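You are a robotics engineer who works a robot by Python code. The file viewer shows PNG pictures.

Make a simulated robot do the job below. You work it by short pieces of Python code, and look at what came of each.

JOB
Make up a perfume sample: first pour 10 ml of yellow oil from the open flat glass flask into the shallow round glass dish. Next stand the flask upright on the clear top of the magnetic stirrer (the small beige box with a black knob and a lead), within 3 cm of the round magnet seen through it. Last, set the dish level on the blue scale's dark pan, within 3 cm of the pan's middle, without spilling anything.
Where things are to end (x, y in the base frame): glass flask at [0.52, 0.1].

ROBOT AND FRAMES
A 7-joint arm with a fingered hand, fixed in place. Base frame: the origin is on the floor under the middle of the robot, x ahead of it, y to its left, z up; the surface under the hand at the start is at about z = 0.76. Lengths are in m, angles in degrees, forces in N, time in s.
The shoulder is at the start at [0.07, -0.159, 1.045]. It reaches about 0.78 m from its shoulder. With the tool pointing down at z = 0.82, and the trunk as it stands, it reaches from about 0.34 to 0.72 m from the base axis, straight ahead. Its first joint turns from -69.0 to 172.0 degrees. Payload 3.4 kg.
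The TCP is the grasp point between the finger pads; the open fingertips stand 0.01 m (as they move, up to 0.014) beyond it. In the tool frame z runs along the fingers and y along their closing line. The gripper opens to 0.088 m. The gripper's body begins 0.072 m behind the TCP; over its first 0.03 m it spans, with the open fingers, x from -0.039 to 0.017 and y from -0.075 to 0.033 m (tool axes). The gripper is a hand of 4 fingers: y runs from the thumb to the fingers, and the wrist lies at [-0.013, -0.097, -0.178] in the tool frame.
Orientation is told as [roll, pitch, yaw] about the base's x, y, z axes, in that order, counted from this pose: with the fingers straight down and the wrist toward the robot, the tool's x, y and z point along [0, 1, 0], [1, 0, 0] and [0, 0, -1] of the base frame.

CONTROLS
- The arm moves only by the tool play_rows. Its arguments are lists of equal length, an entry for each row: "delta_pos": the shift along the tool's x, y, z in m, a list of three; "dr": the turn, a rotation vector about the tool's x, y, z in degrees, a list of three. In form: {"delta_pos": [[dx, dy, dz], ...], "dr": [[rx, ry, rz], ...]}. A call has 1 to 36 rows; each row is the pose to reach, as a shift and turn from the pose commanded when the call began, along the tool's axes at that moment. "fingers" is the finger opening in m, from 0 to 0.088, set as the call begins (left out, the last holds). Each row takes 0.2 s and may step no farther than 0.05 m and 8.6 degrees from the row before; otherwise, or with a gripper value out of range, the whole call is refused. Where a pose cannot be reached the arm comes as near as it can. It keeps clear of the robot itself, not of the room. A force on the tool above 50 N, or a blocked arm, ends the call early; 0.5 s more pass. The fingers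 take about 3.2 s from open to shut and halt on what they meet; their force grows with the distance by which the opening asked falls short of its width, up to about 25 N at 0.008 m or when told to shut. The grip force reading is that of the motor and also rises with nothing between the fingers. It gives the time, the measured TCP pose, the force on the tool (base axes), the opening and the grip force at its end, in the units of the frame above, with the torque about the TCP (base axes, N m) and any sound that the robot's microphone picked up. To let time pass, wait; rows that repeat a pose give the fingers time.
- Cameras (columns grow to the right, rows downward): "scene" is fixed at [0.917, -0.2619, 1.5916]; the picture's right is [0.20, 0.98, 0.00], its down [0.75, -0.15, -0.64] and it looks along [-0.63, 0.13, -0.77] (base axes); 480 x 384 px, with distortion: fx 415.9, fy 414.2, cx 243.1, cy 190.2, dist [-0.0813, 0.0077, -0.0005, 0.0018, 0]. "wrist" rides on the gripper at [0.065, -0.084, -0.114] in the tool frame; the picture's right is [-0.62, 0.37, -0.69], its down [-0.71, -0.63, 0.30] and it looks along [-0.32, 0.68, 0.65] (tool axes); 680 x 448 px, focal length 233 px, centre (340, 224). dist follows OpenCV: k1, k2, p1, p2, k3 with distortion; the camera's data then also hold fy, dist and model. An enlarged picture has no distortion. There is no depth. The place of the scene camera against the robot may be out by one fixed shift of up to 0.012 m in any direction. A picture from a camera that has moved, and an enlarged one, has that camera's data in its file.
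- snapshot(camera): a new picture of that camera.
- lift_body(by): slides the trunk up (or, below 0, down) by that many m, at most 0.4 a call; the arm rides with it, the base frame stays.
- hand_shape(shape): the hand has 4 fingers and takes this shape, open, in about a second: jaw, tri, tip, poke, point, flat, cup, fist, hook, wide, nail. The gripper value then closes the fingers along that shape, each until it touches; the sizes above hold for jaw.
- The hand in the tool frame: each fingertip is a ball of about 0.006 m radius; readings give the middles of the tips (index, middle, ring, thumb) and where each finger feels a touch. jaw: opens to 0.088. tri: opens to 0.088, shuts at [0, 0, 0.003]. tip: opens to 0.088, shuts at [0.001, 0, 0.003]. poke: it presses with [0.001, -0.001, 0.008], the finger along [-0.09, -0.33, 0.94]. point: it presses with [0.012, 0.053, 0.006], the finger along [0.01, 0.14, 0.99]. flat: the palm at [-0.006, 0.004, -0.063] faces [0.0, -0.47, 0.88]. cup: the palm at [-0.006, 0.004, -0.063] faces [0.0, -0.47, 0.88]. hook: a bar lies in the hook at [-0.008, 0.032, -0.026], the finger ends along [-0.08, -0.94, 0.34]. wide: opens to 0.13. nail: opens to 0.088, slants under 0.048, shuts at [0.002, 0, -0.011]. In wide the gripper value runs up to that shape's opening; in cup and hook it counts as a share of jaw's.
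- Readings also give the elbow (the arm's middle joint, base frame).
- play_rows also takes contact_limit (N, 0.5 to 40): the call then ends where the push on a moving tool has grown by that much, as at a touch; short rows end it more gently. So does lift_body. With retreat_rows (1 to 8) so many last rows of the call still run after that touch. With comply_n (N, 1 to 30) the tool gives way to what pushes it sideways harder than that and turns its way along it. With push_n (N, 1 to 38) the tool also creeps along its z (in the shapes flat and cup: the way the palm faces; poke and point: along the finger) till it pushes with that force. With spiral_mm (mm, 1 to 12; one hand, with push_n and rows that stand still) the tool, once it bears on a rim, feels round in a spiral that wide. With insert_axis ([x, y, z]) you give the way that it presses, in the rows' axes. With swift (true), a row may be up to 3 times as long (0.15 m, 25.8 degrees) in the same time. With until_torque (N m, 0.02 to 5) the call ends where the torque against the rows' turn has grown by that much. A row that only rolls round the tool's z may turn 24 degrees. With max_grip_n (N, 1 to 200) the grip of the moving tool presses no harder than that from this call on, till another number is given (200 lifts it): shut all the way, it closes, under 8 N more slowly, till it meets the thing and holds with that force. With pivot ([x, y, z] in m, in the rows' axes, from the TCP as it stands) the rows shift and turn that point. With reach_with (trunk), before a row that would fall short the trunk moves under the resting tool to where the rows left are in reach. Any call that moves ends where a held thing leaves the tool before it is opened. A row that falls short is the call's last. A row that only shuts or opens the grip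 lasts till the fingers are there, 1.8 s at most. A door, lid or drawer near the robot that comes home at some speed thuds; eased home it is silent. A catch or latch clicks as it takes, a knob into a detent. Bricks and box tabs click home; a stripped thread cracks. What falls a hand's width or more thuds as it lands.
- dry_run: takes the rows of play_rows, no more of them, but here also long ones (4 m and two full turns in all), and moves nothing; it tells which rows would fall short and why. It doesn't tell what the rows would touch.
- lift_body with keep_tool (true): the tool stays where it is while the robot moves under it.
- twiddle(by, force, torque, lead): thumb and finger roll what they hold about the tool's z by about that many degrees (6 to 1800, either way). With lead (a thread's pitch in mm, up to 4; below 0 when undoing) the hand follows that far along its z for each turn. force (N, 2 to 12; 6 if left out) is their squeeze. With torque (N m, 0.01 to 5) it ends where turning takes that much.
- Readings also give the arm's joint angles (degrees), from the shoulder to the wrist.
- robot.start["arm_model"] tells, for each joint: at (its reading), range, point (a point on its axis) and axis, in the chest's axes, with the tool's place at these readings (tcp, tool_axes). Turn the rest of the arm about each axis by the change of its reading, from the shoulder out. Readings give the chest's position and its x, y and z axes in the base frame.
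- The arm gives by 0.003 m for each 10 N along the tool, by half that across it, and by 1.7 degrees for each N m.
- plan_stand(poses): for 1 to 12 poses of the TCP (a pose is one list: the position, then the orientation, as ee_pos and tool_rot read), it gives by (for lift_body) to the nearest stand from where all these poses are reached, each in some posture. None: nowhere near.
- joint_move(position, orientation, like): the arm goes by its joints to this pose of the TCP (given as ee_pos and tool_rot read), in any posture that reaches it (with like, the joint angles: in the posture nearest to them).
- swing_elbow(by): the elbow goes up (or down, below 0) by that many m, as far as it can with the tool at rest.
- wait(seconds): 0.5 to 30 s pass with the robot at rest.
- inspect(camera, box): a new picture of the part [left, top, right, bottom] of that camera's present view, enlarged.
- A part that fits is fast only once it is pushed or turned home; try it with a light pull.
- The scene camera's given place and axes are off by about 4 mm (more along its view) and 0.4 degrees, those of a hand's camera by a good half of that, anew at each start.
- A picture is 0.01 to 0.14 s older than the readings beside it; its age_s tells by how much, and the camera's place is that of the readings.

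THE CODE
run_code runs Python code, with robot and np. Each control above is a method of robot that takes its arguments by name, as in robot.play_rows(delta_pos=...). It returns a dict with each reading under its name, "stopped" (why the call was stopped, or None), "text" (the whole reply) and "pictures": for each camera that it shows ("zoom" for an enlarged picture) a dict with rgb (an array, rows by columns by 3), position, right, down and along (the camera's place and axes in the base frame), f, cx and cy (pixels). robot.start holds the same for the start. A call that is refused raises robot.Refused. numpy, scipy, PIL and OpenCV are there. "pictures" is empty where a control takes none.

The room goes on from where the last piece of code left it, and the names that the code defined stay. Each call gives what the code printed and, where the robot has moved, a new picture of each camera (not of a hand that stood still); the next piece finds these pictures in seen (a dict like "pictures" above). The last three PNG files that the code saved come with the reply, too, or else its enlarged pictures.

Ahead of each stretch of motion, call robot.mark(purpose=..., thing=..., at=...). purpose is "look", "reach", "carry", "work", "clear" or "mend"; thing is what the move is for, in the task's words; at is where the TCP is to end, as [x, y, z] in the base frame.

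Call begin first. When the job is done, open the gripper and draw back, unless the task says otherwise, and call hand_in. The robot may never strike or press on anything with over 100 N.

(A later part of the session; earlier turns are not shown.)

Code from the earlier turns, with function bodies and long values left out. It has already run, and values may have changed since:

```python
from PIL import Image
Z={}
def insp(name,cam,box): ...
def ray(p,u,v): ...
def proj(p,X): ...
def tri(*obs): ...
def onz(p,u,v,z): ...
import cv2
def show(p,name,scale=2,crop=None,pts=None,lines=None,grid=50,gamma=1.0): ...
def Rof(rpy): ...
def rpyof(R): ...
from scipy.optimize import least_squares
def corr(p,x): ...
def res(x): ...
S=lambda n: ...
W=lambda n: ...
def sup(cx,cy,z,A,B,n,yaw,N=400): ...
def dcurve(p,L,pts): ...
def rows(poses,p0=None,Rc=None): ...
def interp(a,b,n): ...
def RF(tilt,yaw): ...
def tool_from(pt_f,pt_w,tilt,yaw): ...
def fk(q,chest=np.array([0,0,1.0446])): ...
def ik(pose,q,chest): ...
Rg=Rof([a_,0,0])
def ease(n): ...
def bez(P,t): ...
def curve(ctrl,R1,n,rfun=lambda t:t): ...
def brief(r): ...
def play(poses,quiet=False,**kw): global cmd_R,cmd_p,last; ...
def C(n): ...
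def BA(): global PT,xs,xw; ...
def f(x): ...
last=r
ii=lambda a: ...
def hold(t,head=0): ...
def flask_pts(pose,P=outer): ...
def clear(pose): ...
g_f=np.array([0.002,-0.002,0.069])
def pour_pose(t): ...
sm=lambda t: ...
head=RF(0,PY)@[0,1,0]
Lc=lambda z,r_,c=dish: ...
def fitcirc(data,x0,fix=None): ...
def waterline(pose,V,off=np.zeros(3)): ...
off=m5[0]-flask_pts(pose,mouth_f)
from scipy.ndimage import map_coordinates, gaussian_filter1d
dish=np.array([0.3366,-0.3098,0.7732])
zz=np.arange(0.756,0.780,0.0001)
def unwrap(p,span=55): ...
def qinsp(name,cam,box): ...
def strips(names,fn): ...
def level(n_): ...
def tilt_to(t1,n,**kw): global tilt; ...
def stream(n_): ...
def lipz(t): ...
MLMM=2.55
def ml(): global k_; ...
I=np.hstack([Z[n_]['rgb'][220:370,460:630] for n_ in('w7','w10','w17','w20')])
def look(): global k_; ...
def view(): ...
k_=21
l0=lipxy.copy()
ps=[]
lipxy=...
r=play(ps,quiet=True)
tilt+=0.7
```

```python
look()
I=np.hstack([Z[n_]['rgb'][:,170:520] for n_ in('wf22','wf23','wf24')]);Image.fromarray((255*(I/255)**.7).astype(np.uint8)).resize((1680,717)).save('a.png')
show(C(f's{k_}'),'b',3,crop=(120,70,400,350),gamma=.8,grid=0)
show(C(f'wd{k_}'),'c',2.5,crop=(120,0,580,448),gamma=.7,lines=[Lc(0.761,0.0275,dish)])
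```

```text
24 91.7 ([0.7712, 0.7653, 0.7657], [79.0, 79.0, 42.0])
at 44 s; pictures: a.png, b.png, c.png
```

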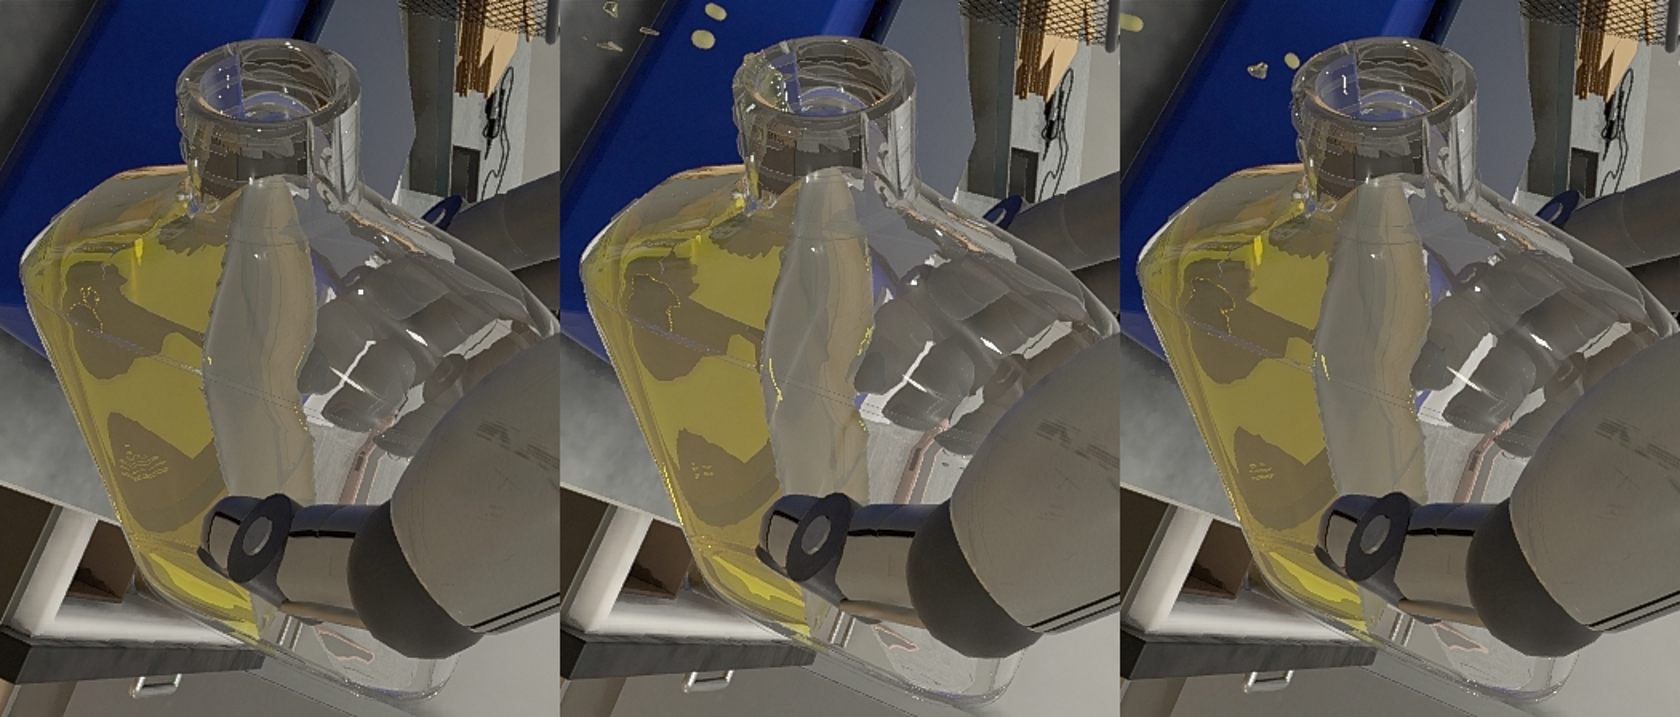

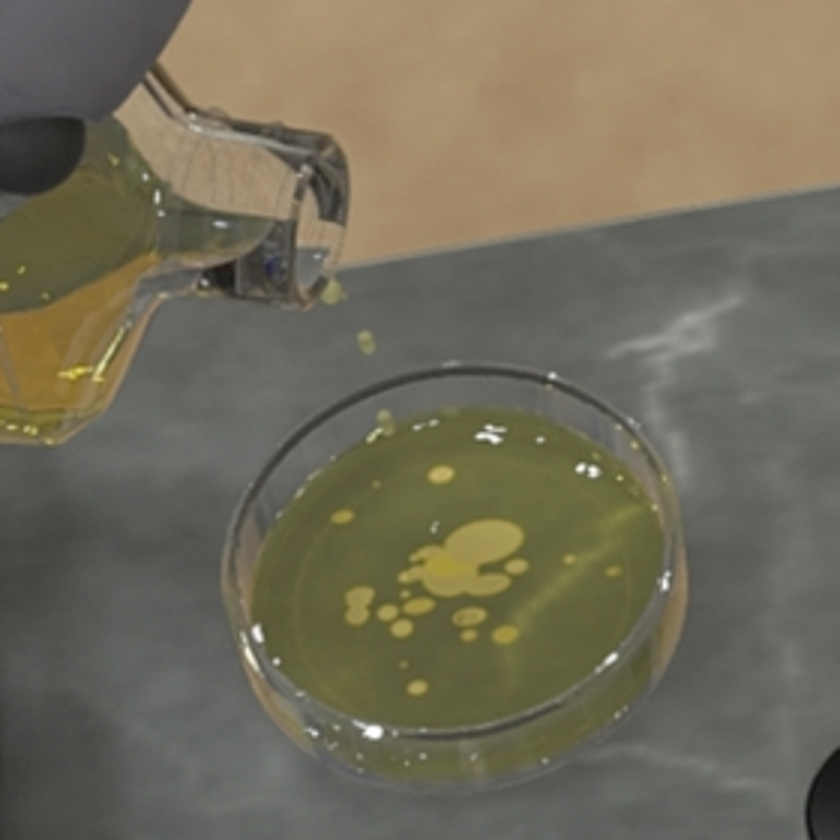

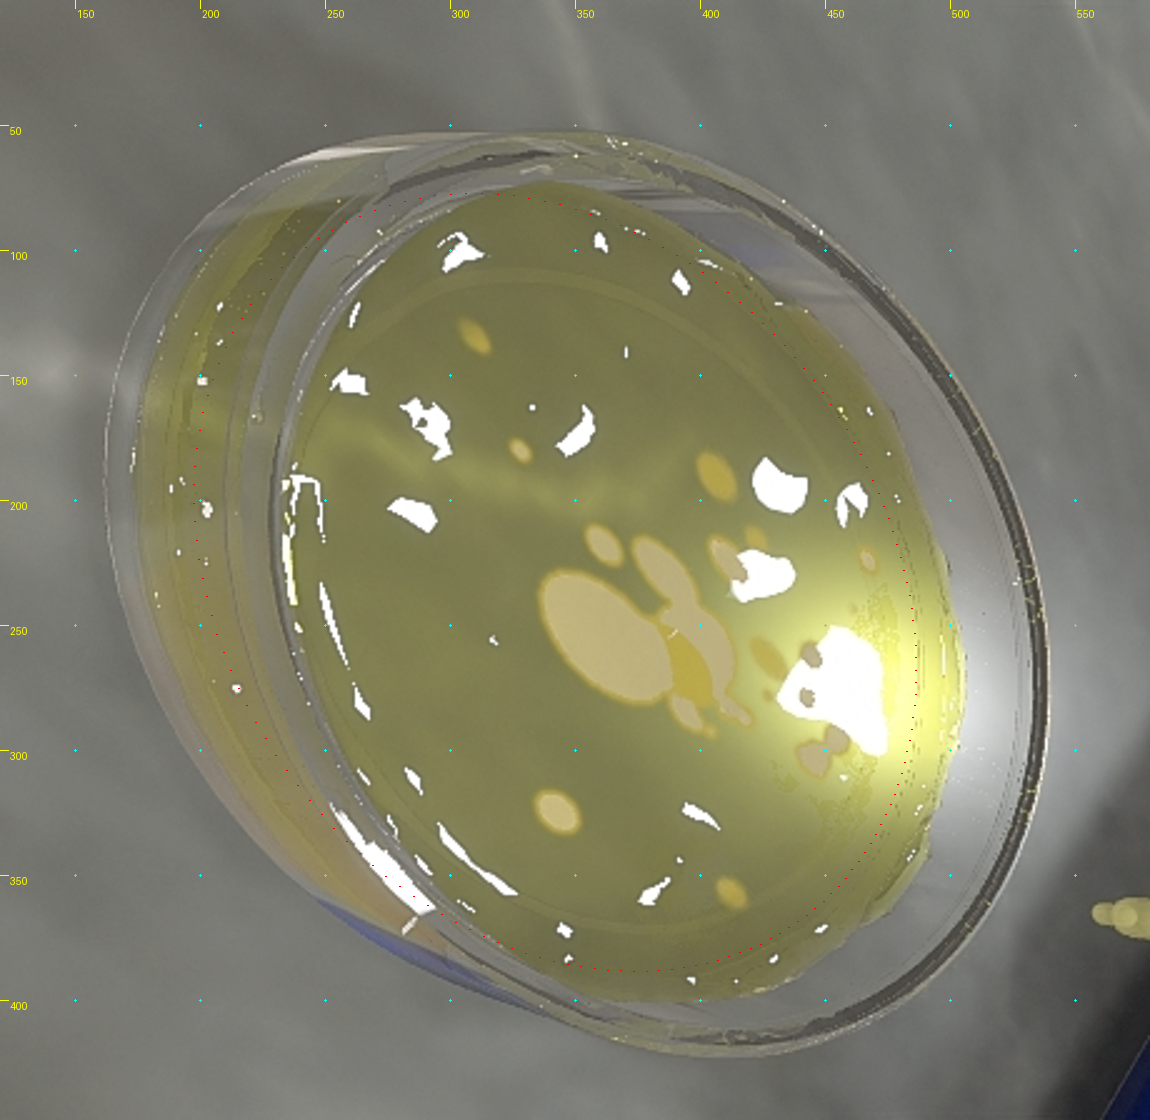

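```python
def spotrise(n_):
    def cen(im,u,v,w=9):
        a=im[v-w-6:v+w-2,u-w:u+w,0].astype(float);a=cv2.GaussianBlur(a,(0,0),0.8);a=np.clip(a-(np.median(a)+a.max())/2,0,None)
        yy,xx=np.mgrid[:a.shape[0],:a.shape[1]];return np.array([(a*xx).sum(),(a*yy).sum()])/a.sum()
    out=[]
    for u,v in [(267,230),(234,244),(259,301)]:
        X=onz(C('s22'),u,v,0.7653);j=proj(C('s22'),X+[0,0,0.001])-proj(C('s22'),X)
        out.append(round(float((cen(Z[n_]['rgb'],u,v)-cen(Z['s22']['rgb'],u,v))@j/(j@j)),2))
    T=Z['s22']['rgb'][240:290,230:302,0].astype(np.float32);Sx=Z[n_]['rgb'][228:294,224:308,0].astype(np.float32)
    M=cv2.matchTemplate(cv2.resize(np.minimum(Sx,165),None,fx=8,fy=8,interpolation=cv2.INTER_CUBIC),cv2.resize(np.minimum(T,165),None,fx=8,fy=8,interpolation=cv2.INTER_CUBIC),cv2.TM_CCOEFF_NORMED)
    _,mxv,_,lc=cv2.minMaxLoc(M);d=np.array(lc)/8-[6,12]
    return out,round(float(d@j/(j@j)),2),round(mxv,2)
look();sr_=spotrise(f's{k_}');print(spotrise('s20'),spotrise('s23'),spotrise('s24'),sr_)
if sr_[1]*MLMM>8.5: tilt_to(tilt-6,3)
I=np.hstack([Z[n_]['rgb'][:,170:520] for n_ in('wf22','wf24',f'wf{k_}')]);Image.fromarray((255*(I/255)**.7).astype(np.uint8)).resize((1680,717)).save('a.png')
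show(C(f's{k_}'),'b',3,crop=(120,70,400,350),gamma=.8,grid=0)
strips(['s22','s24',f's{k_}',f'wd{k_}'],'c')
```

```text
25 91.7 ([0.7712, 0.7712, 0.7658], [80.0, 79.0, 41.0])
([-0.01, -0.01, -0.0], 0.0, 1.0) ([2.58, 0.0, 0.02], 0.02, 0.98) ([1.3, 1.29, 1.23], 1.29, 0.97) ([1.31, 1.29, 1.23], 1.29, 0.97)
at 49 s; pictures: a.png, b.png, c.png
```

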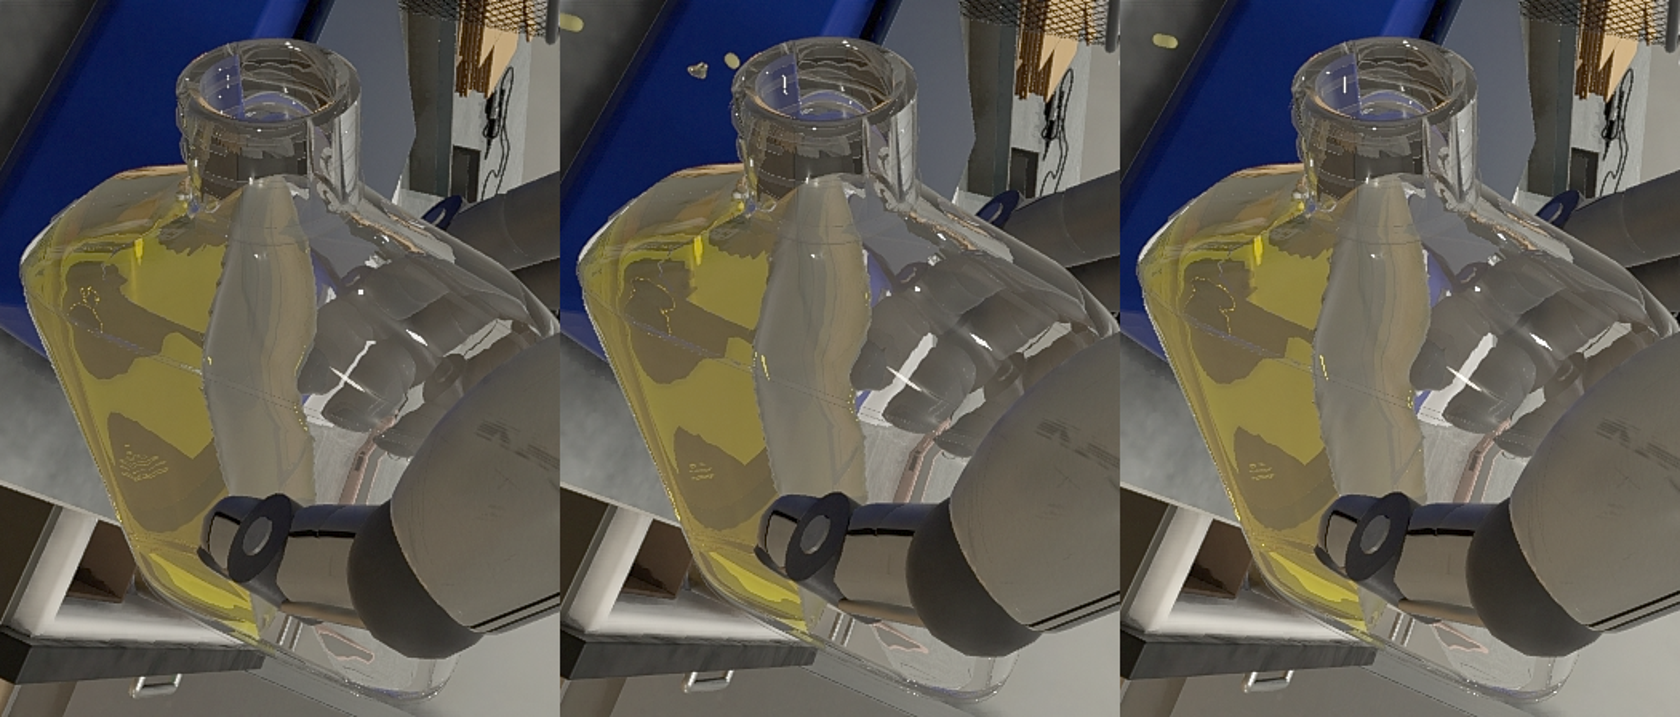

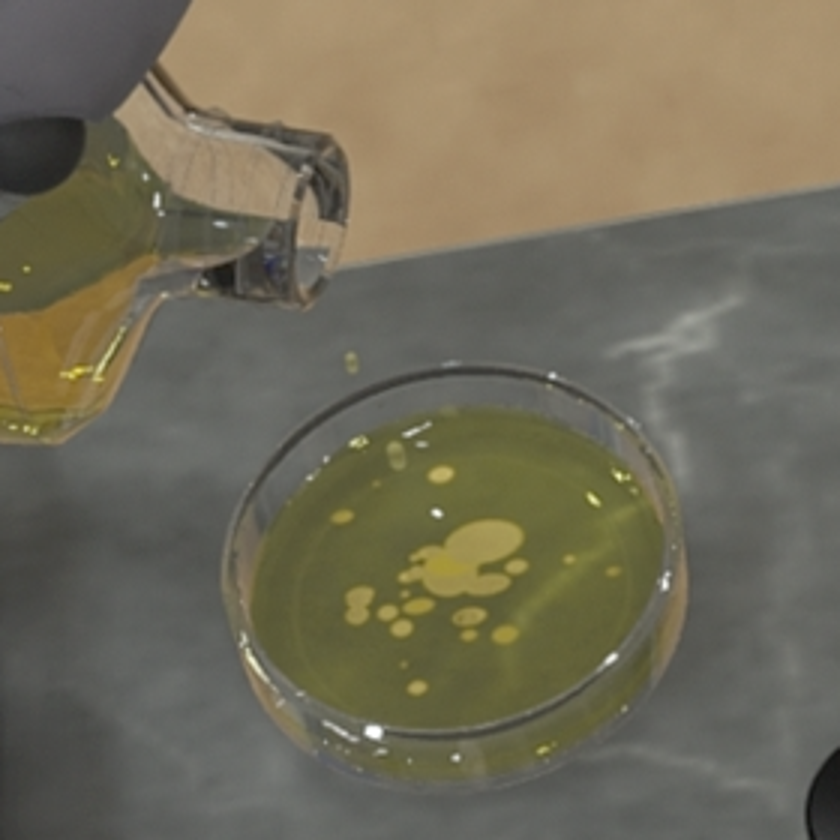

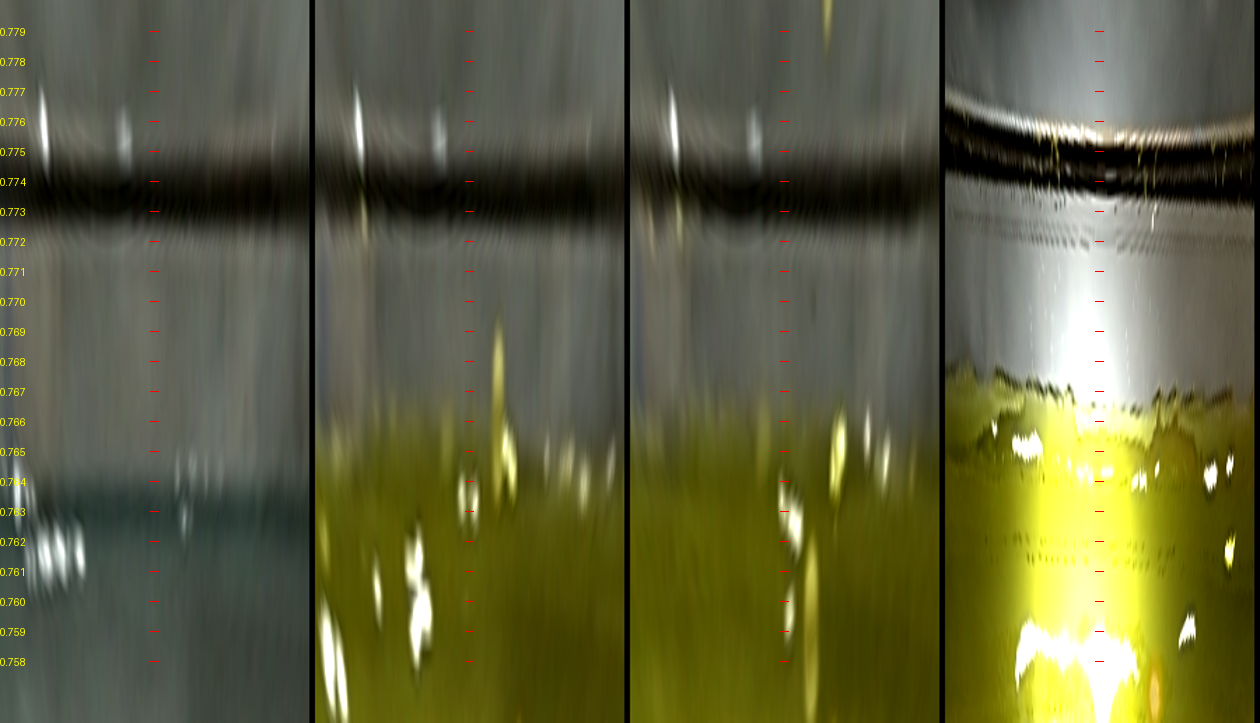

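```python
def zoomcat(names,crop,sc,fn,g=.7):
    x0,y0,x1,y1=crop;ims=[]
    for n_ in names:
        show(C(n_),'tmp',sc,crop=crop,gamma=g,grid=10);ims.append(np.array(Image.open('tmp.png')))
    Image.fromarray(np.hstack(ims)).save(fn+'.png')
def shift(a,b,box,m=8):
    x0,y0,x1,y1=box;up=lambda x:cv2.resize(x.astype(np.float32),None,fx=6,fy=6,interpolation=cv2.INTER_CUBIC)
    M=cv2.matchTemplate(up(Z[b]['rgb'][y0-m:y1+m,x0-m:x1+m]),up(Z[a]['rgb'][y0:y1,x0:x1]),cv2.TM_CCOEFF_NORMED)
    _,v,_,lc=cv2.minMaxLoc(M);return (np.array(lc)/6-m).round(2),round(v,2)
for nm,bx in [('mouth',(285,30,392,80)),('shoulder',(183,150,205,200)),('edge',(205,240,240,290)),('base',(340,405,440,436))]:
    print(nm,shift('wf22','wf25',bx),shift('wf24','wf25',bx))
def wline(n_,rows_,x0,x1):
    a=Z[n_]['rgb'].astype(float);y=cv2.GaussianBlur((a[...,0]+a[...,1])/2-a[...,2],(0,0),1.0);g=-np.gradient(y,axis=1);o=[]
    for r_ in rows_:
        s=g[r_,x0:x1];i=np.argmax(s[1:-1])+1;o.append(x0+i+0.5*(s[i-1]-s[i+1])/(s[i-1]-2*s[i]+s[i+1]))
    return np.array(o)
rr_=[160,170,180,190,240,250,260,270,280,385,390]
for n_ in('wf22','wf23','wf24','wf25'): print(n_,wline(n_,rr_,286,340).round(1))
zoomcat(['wf22','wf25'],(260,140,370,320),6,'a');zoomcat(['wf22','wf25'],(250,350,370,440),6,'b')
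```

```text
mouth (array([-2.17, -0.83]), 0.86) (array([0., 0.]), 0.97)
shoulder (array([-1.5 , -0.83]), 0.95) (array([0., 0.]), 0.99)
edge (array([-1. , -0.5]), 0.92) (array([0., 0.]), 1.0)
base (array([-1.67, -1.17]), 0.88) (array([0., 0.]), 0.99)
wf22 [308.9 307.9 304.8 301.6 296.  297.8 300.  302.2 296.6 328.2 329.5]
wf23 [306.7 306.4 302.9 301.3 295.1 296.8 298.  300.3 295.3 322.7 324.2]
wf24 [298.9 299.8 298.  295.2 290.9 291.9 293.9 296.4 297.  321.5 323. ]
wf25 [300.8 300.2 297.8 295.5 290.6 290.6 293.6 294.8 296.5 321.7 322.8]
at 49 s; pictures: a.png, tmp.png, b.png
```

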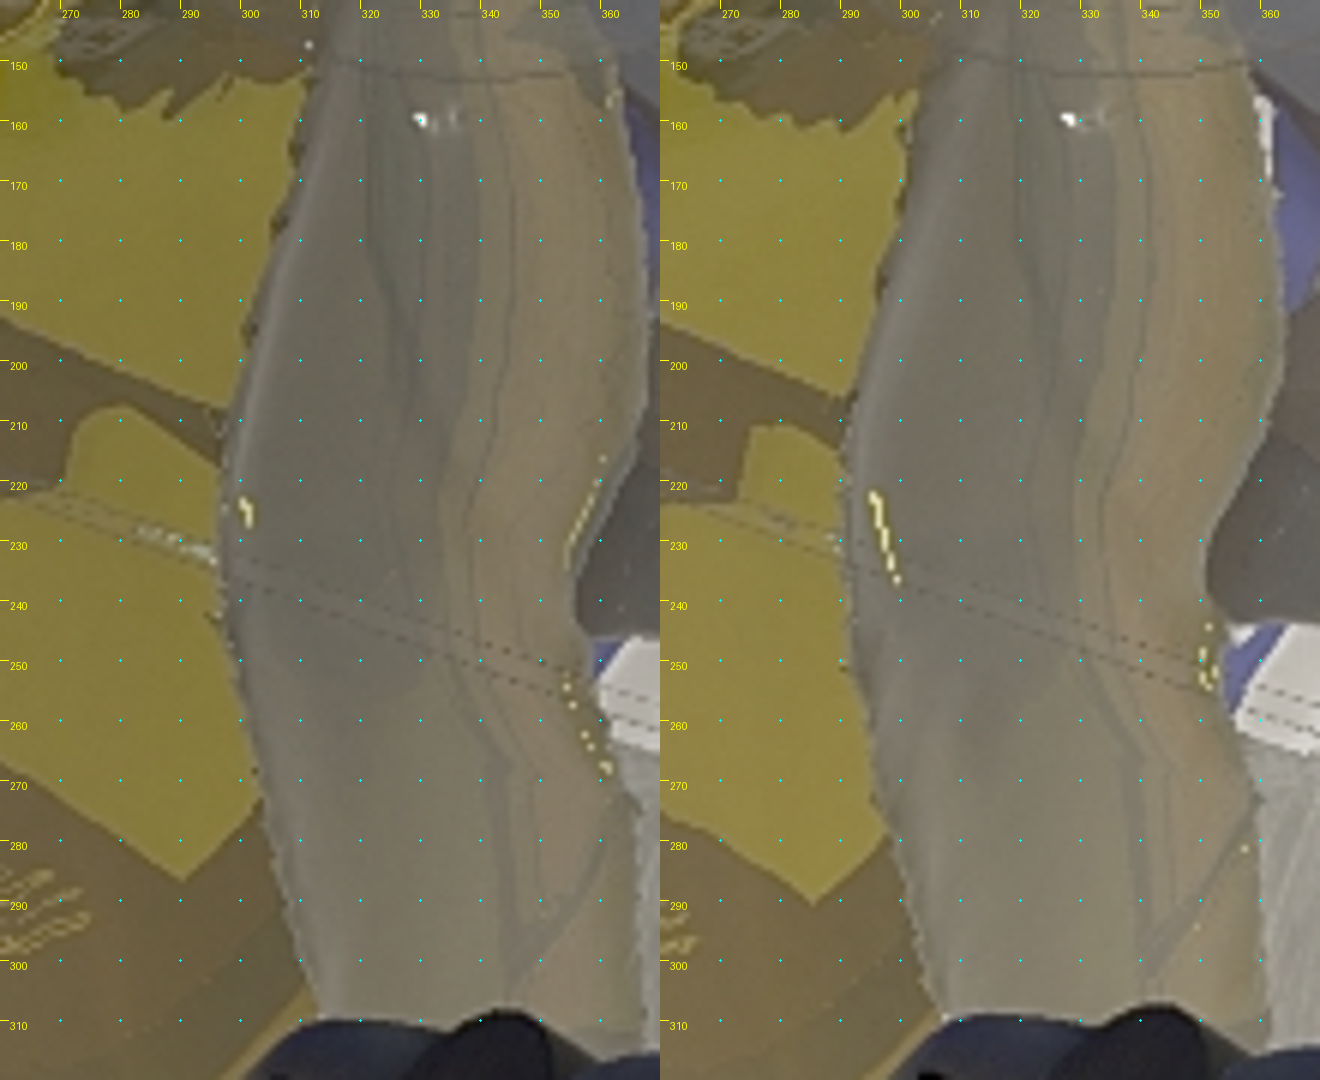

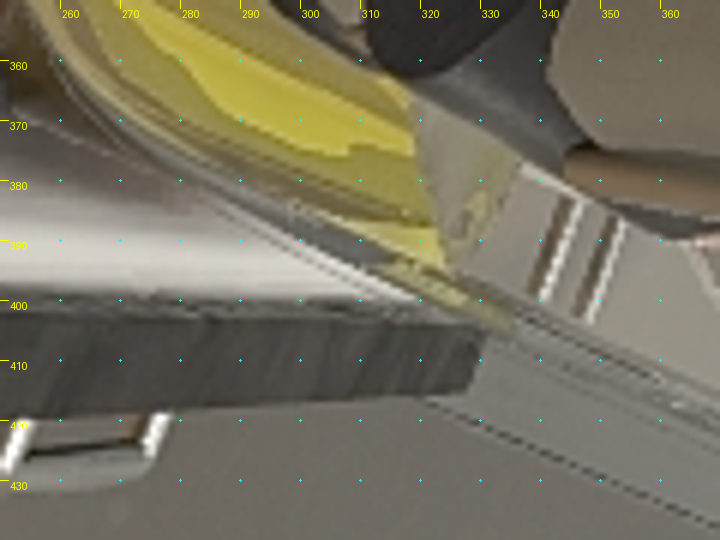

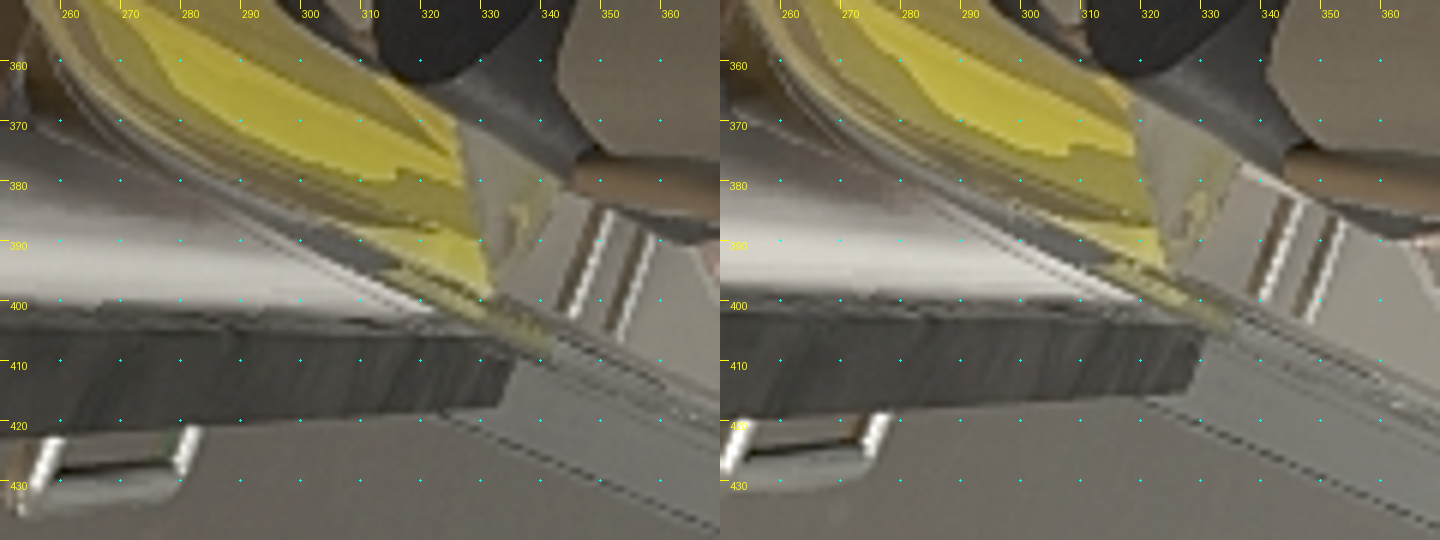

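```python
pose25=(np.array(last['ee_pos']),Rof(last['tool_rot']));cam25=C('wf25')
def inflask(u,v,half=0.0175):
    F=pose25[1]@Rg.T;c,d=ray(cam25,u,v);c=F.T@(c-off-pose25[0])+g_f;d=F.T@d
    return c+d*(-half-c[0])/d[0]
ra=list(range(238,270,2));rb=list(range(368,392,2))
def flaskml(n_):
    s1=(shift('wf22',n_,(183,150,205,200))[0]+shift('wf22',n_,(205,240,240,290))[0])/2
    s2=shift('wf22',n_,(228,290,250,325))[0]
    o=[]
    for rw,s_,x0,x1 in((ra,s1,270,312),(rb,s2,300,336)):
        a=np.array([inflask(u,v) for u,v in zip(wline('wf22',rw,x0,x1),rw)]);b=np.array([inflask(u-s_[0],v-s_[1]) for u,v in zip(wline(n_,rw,x0,x1),rw)])
        o.append((a[:,2].mean(),np.median(b[:,1]-a[:,1])))
    d=np.interp(0.063,[o[1][0],o[0][0]],[o[1][1],o[0][1]])
    return np.round(o,4).tolist(),s1,s2,round(d*1000*3.8,2)
for n_ in('wf23','wf24','wf25'): print(n_,flaskml(n_))
tilt_to(92.3,4);robot.wait(seconds=2.5)
look();print(spotrise(f's{k_}'),flaskml(f'wf{k_}'))
if flaskml(f'wf{k_}')[-1]>9.3: tilt_to(tilt-6,3)
def view():
    I=np.hstack([Z[n_]['rgb'][:,170:520] for n_ in('wf22',f'wf{k_-1}',f'wf{k_}')]);Image.fromarray((255*(I/255)**.7).astype(np.uint8)).resize((1680,717)).save('a.png')
    show(C(f's{k_}'),'b',3,crop=(120,70,400,350),gamma=.8,grid=0)
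    strips(['s22',f's{k_-1}',f's{k_}',f'wd{k_}'],'c')
view()
```

```text
wf23 ([[0.0887, 0.0004], [0.0216, 0.0025]], array([ 0.085, -0.83 ]), array([1.  , 0.33]), np.float64(4.56))
wf24 ([[0.0887, 0.0014], [0.0216, 0.0025]], array([-1.25 , -0.665]), array([-0.83, -1.17]), np.float64(6.97))
wf25 ([[0.0887, 0.0017], [0.0216, 0.0026]], array([-1.25 , -0.665]), array([-0.83, -1.17]), np.float64(7.76))
t 50.1 [0.3079, -0.3853, 0.8465] [-42.2, 0.3, -23.9] [-0.1, 0.1, -3.4] None
26 92.3 ([0.7669, 0.767, 0.767], [79.0, 78.0, 39.0])
([2.29, 2.63, 2.12], 2.22, 0.96) ([[0.0887, 0.0014], [0.0216, 0.0043]], array([-3.585, -3.585]), array([2. , 1.5]), np.float64(9.51))
t 56.4 [0.3078, -0.3864, 0.8447] [-36.4, -0.2, -23.9] [-0.8, 0.4, -2.3] None
at 57 s; pictures: scene, wrist, a.png, b.png, c.png
```

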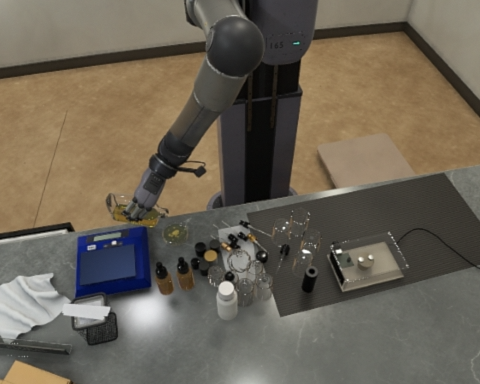

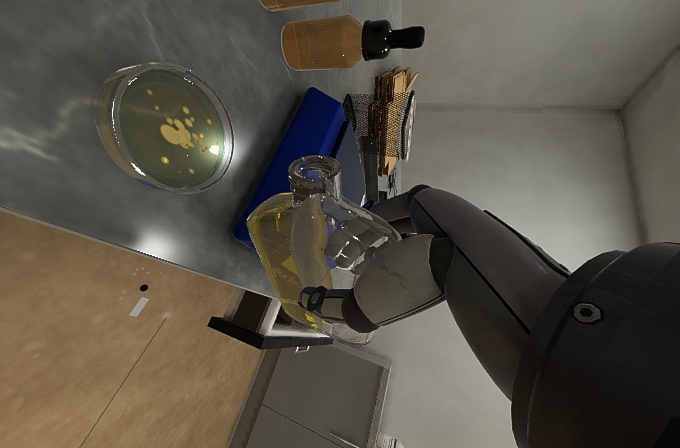

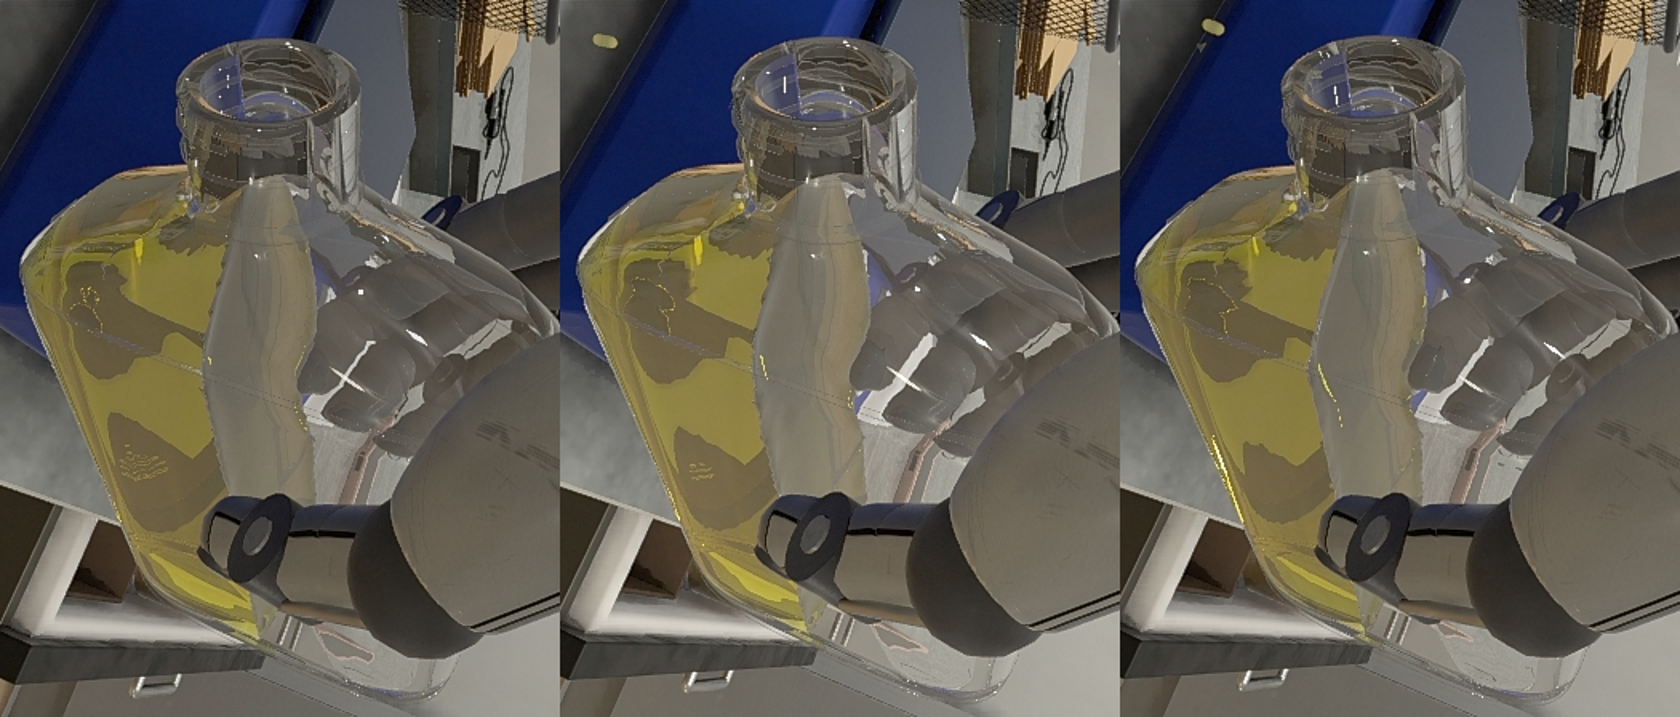

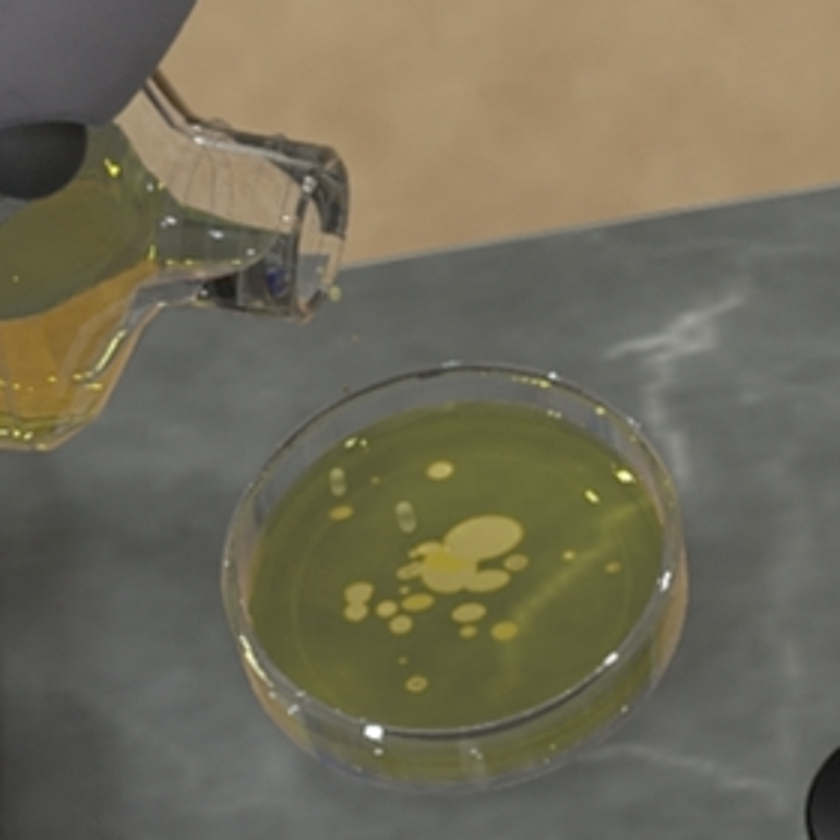

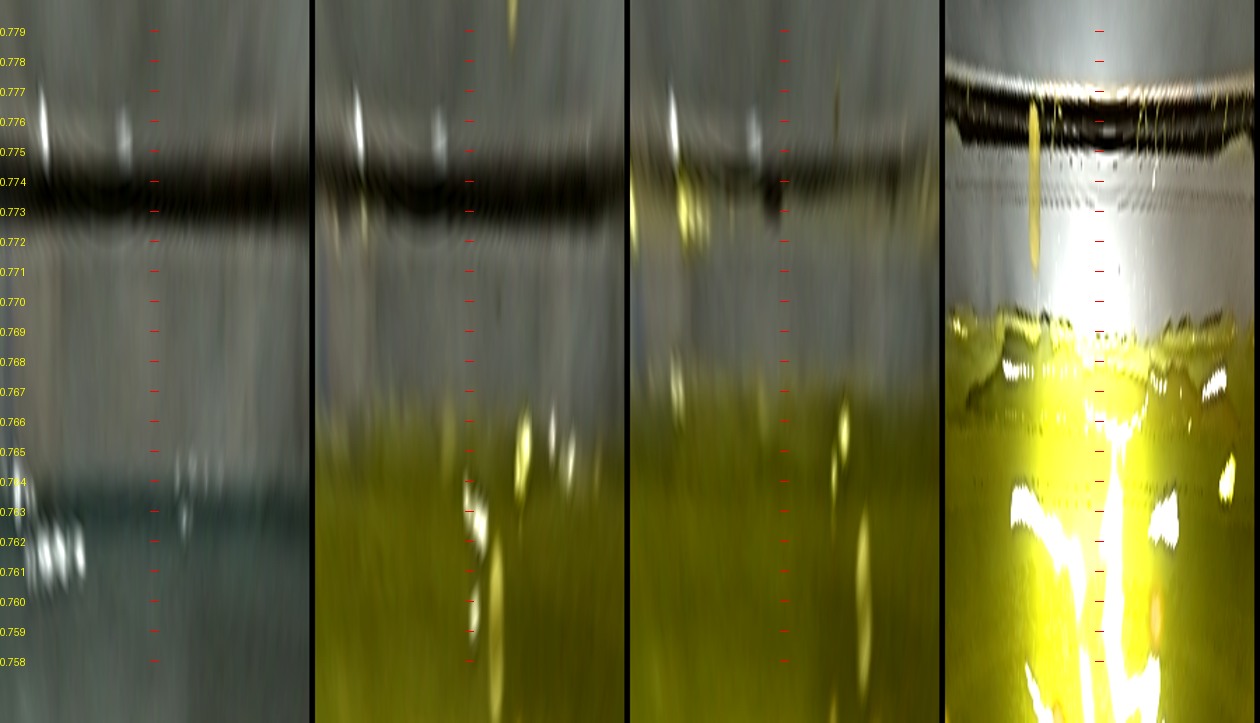

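```python
look();print(spotrise(f's{k_}'))
qinsp('w27o','wrist',[85,55,375,246])
zoomcat(['w8','w27o'],(370,220,620,448),3.2,'a')
import os;os.remove('tmp.png')
show(C(f'wd{k_}'),'b',2.2,crop=(100,0,580,448),gamma=.7,grid=0)
strips(['s22',f's{k_}','w21',f'wd{k_}'],'c')
brief(last)
```

```text
27 86.3 ([0.7676, 0.7676, 0.7676], [68.0, 70.0, 53.0])
([3.86, 3.81, 3.56], 3.71, 0.98)
{'stopped': None, 'time_s': 56.4, 'ee_pos': [0.3078, -0.3864, 0.8447], 'tool_rot': [-36.4, -0.2, -23.9], 'ft_force': [-0.8, 0.4, -2.3], 'moment': [0.03, 0.01, -0.01], 'grip_width': 0.0281, 'grip_force': 20.7, 'fingertips': [[0.0051, 0.0214, 0.0033], [-0.009, 0.0211, 0.0027], [-0.0231, 0.0196, -0.0001], [0.0001, -0.0231, 0.0023]], 'touch': [[0.0049, 0.0182, 0.0036], [-0.0079, 0.0165, 0.0031], [-0.0232, 0.0154, -0.0001], [0.0006, -0.0201, 0.0025]], 'joint angles': [105.8, -2.9, -22.6, 129.2, 27.5, 51.1, -10.1], 'elbow': [0.3474, -0.1561, 1.2549], "joints allow a turn about the tool's z of": [320.0, -70.0], 'chest position': [0.0018, -0.001, 1.2054]}
at 57 s; pictures: a.png, b.png, c.png
```

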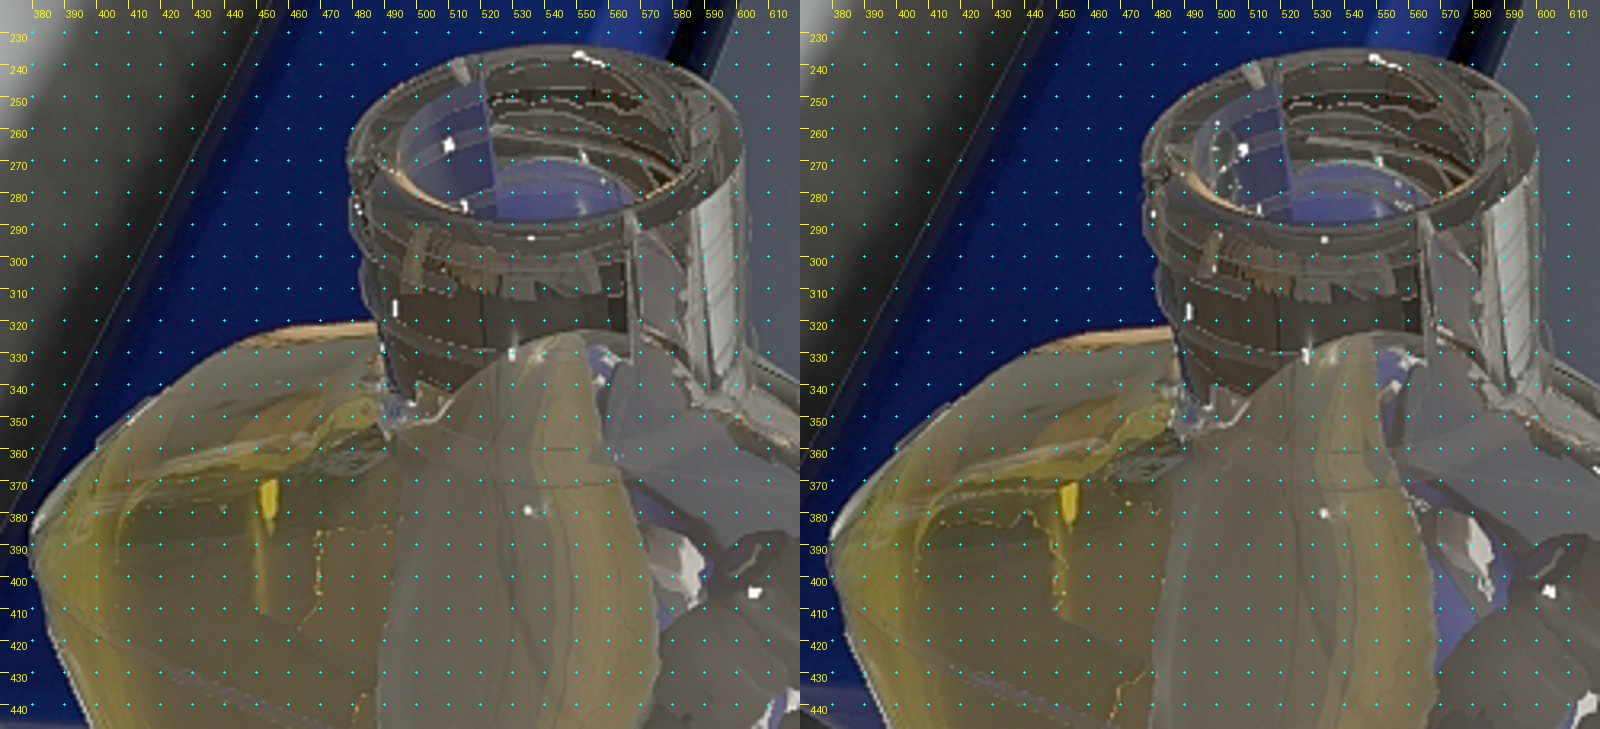

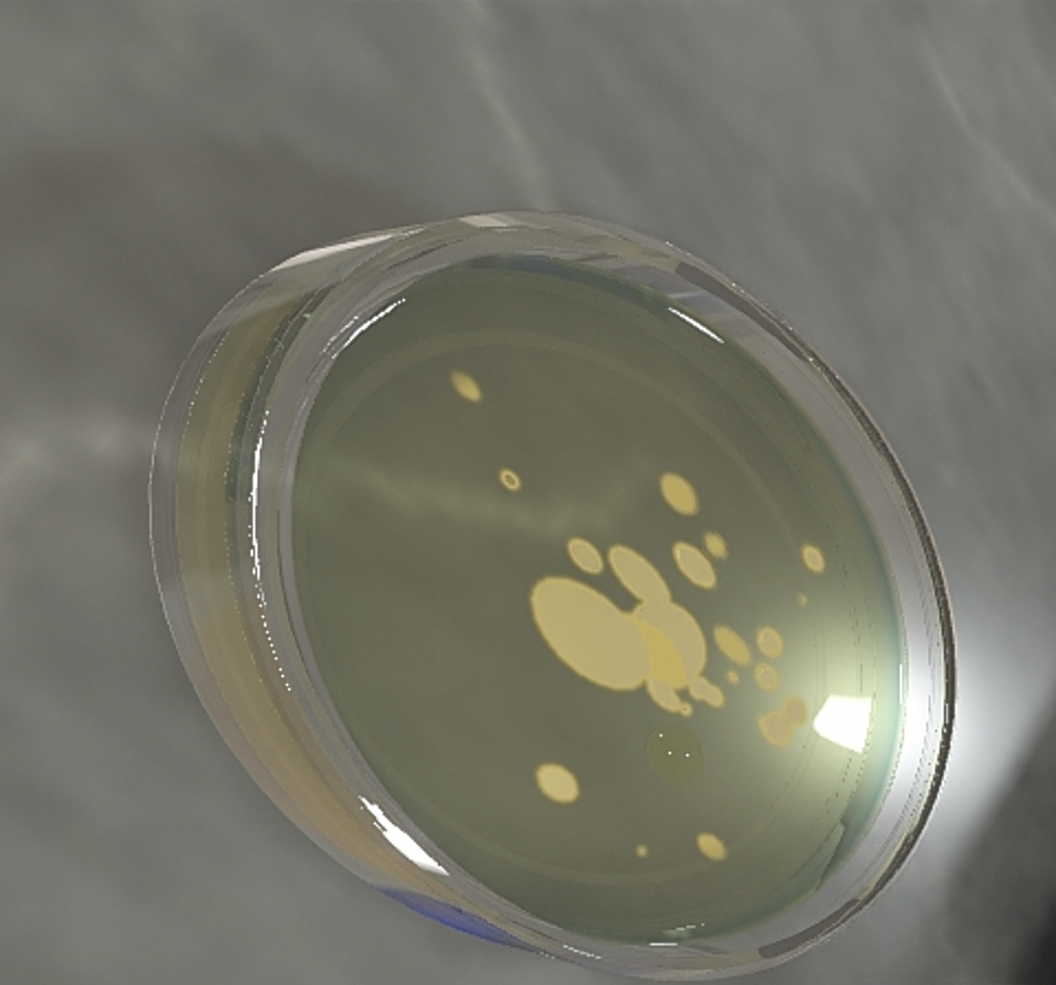

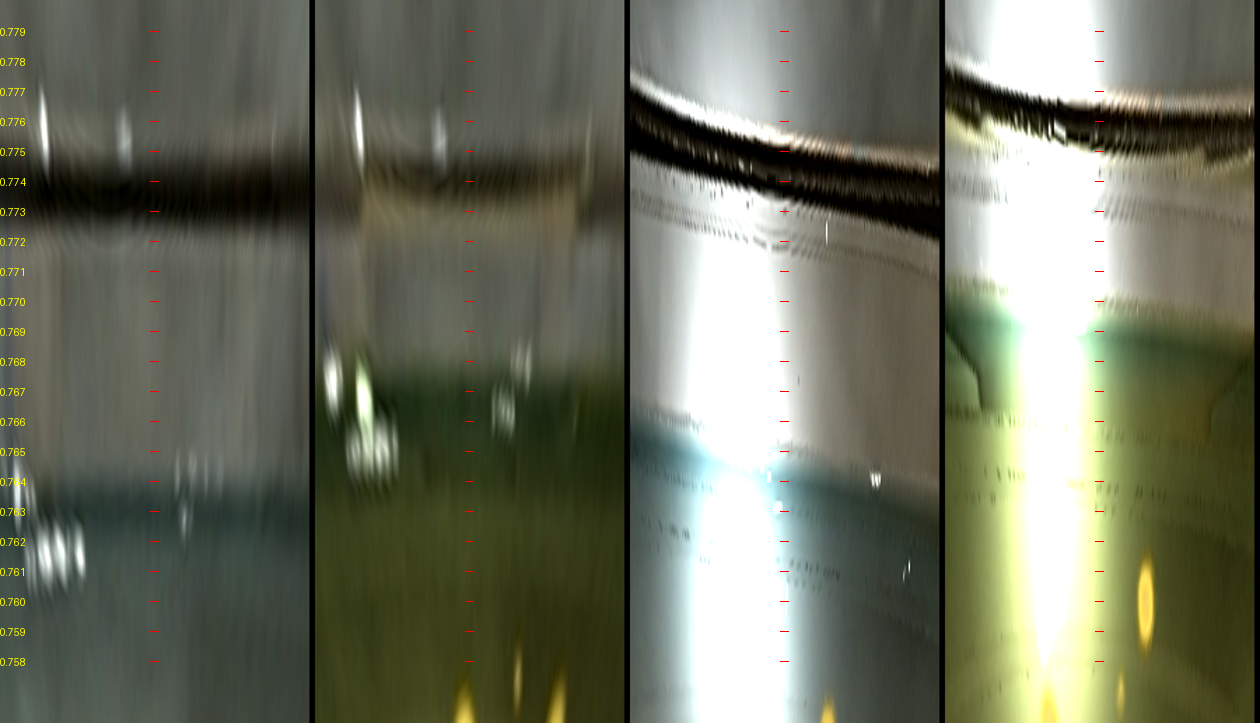

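```python
# per-picture fit of rim (outer) and liquid edge in the wrist close-up
wr2=np.array([(520,211),(600,221),(680,250),(760,302),(830,375),(890,465),(935,570),(957,700),(945,805),(905,888),(840,950),(760,978)])/2.2+[100,0]
wq2=np.array([(500,255),(570,258),(650,287),(720,335),(790,410),(845,495),(885,585),(905,680),(900,770),(868,850),(815,908),(740,941),(660,946)])/2.2+[100,0]
def f(x):
    return np.r_[dcurve(C('wd27'),sup(x[0],x[1],x[2],0.0311,0.0311,2,0,360),wr2),dcurve(C('wd27'),sup(x[0],x[1],x[2]-x[3],x[4],x[4],2,0,360),wq2),(x[2]-0.7732)/0.001]
r=least_squares(f,[*dish,0.005,0.0285],x_scale=.001);print(r.x,r.cost)
def edge(n_):
    P=np.median(unwrap(C(n_))[:,30:190],axis=1);g=gaussian_filter1d(P.mean(1),2,order=1);m=np.where((zz>0.7625)&(zz<0.7712))[0];i=m[np.argmax(g[m])]
    return zz[i]+0.0001*0.5*(g[i-1]-g[i+1])/(g[i-1]-2*g[i]+g[i+1])
print([round(edge(n_),5) for n_ in('s7','s8','s10','s17','s20','s22','s27')])
rise=edge('s27')-edge('s10');print('rise',rise,'ml',np.pi*((r.x[4]+0.0282)/2)**2*rise*1e6)
qinsp('w28','wrist',[20,20,330,300]);show('w28','a',2,gamma=.7,grid=0);show('s27','b',2.2,gamma=.8,grid=0)
```

```text
[ 0.3341 -0.3091  0.7768  0.0048  0.0285] 85.18172106481752
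[np.float64(0.76391), np.float64(0.76392), np.float64(0.76389), np.float64(0.76392), np.float64(0.76391), np.float64(0.76391), np.float64(0.76763)]
rise 0.0037332323229998243 ml 9.43461850862484
at 57 s; pictures: a.png, b.png
```

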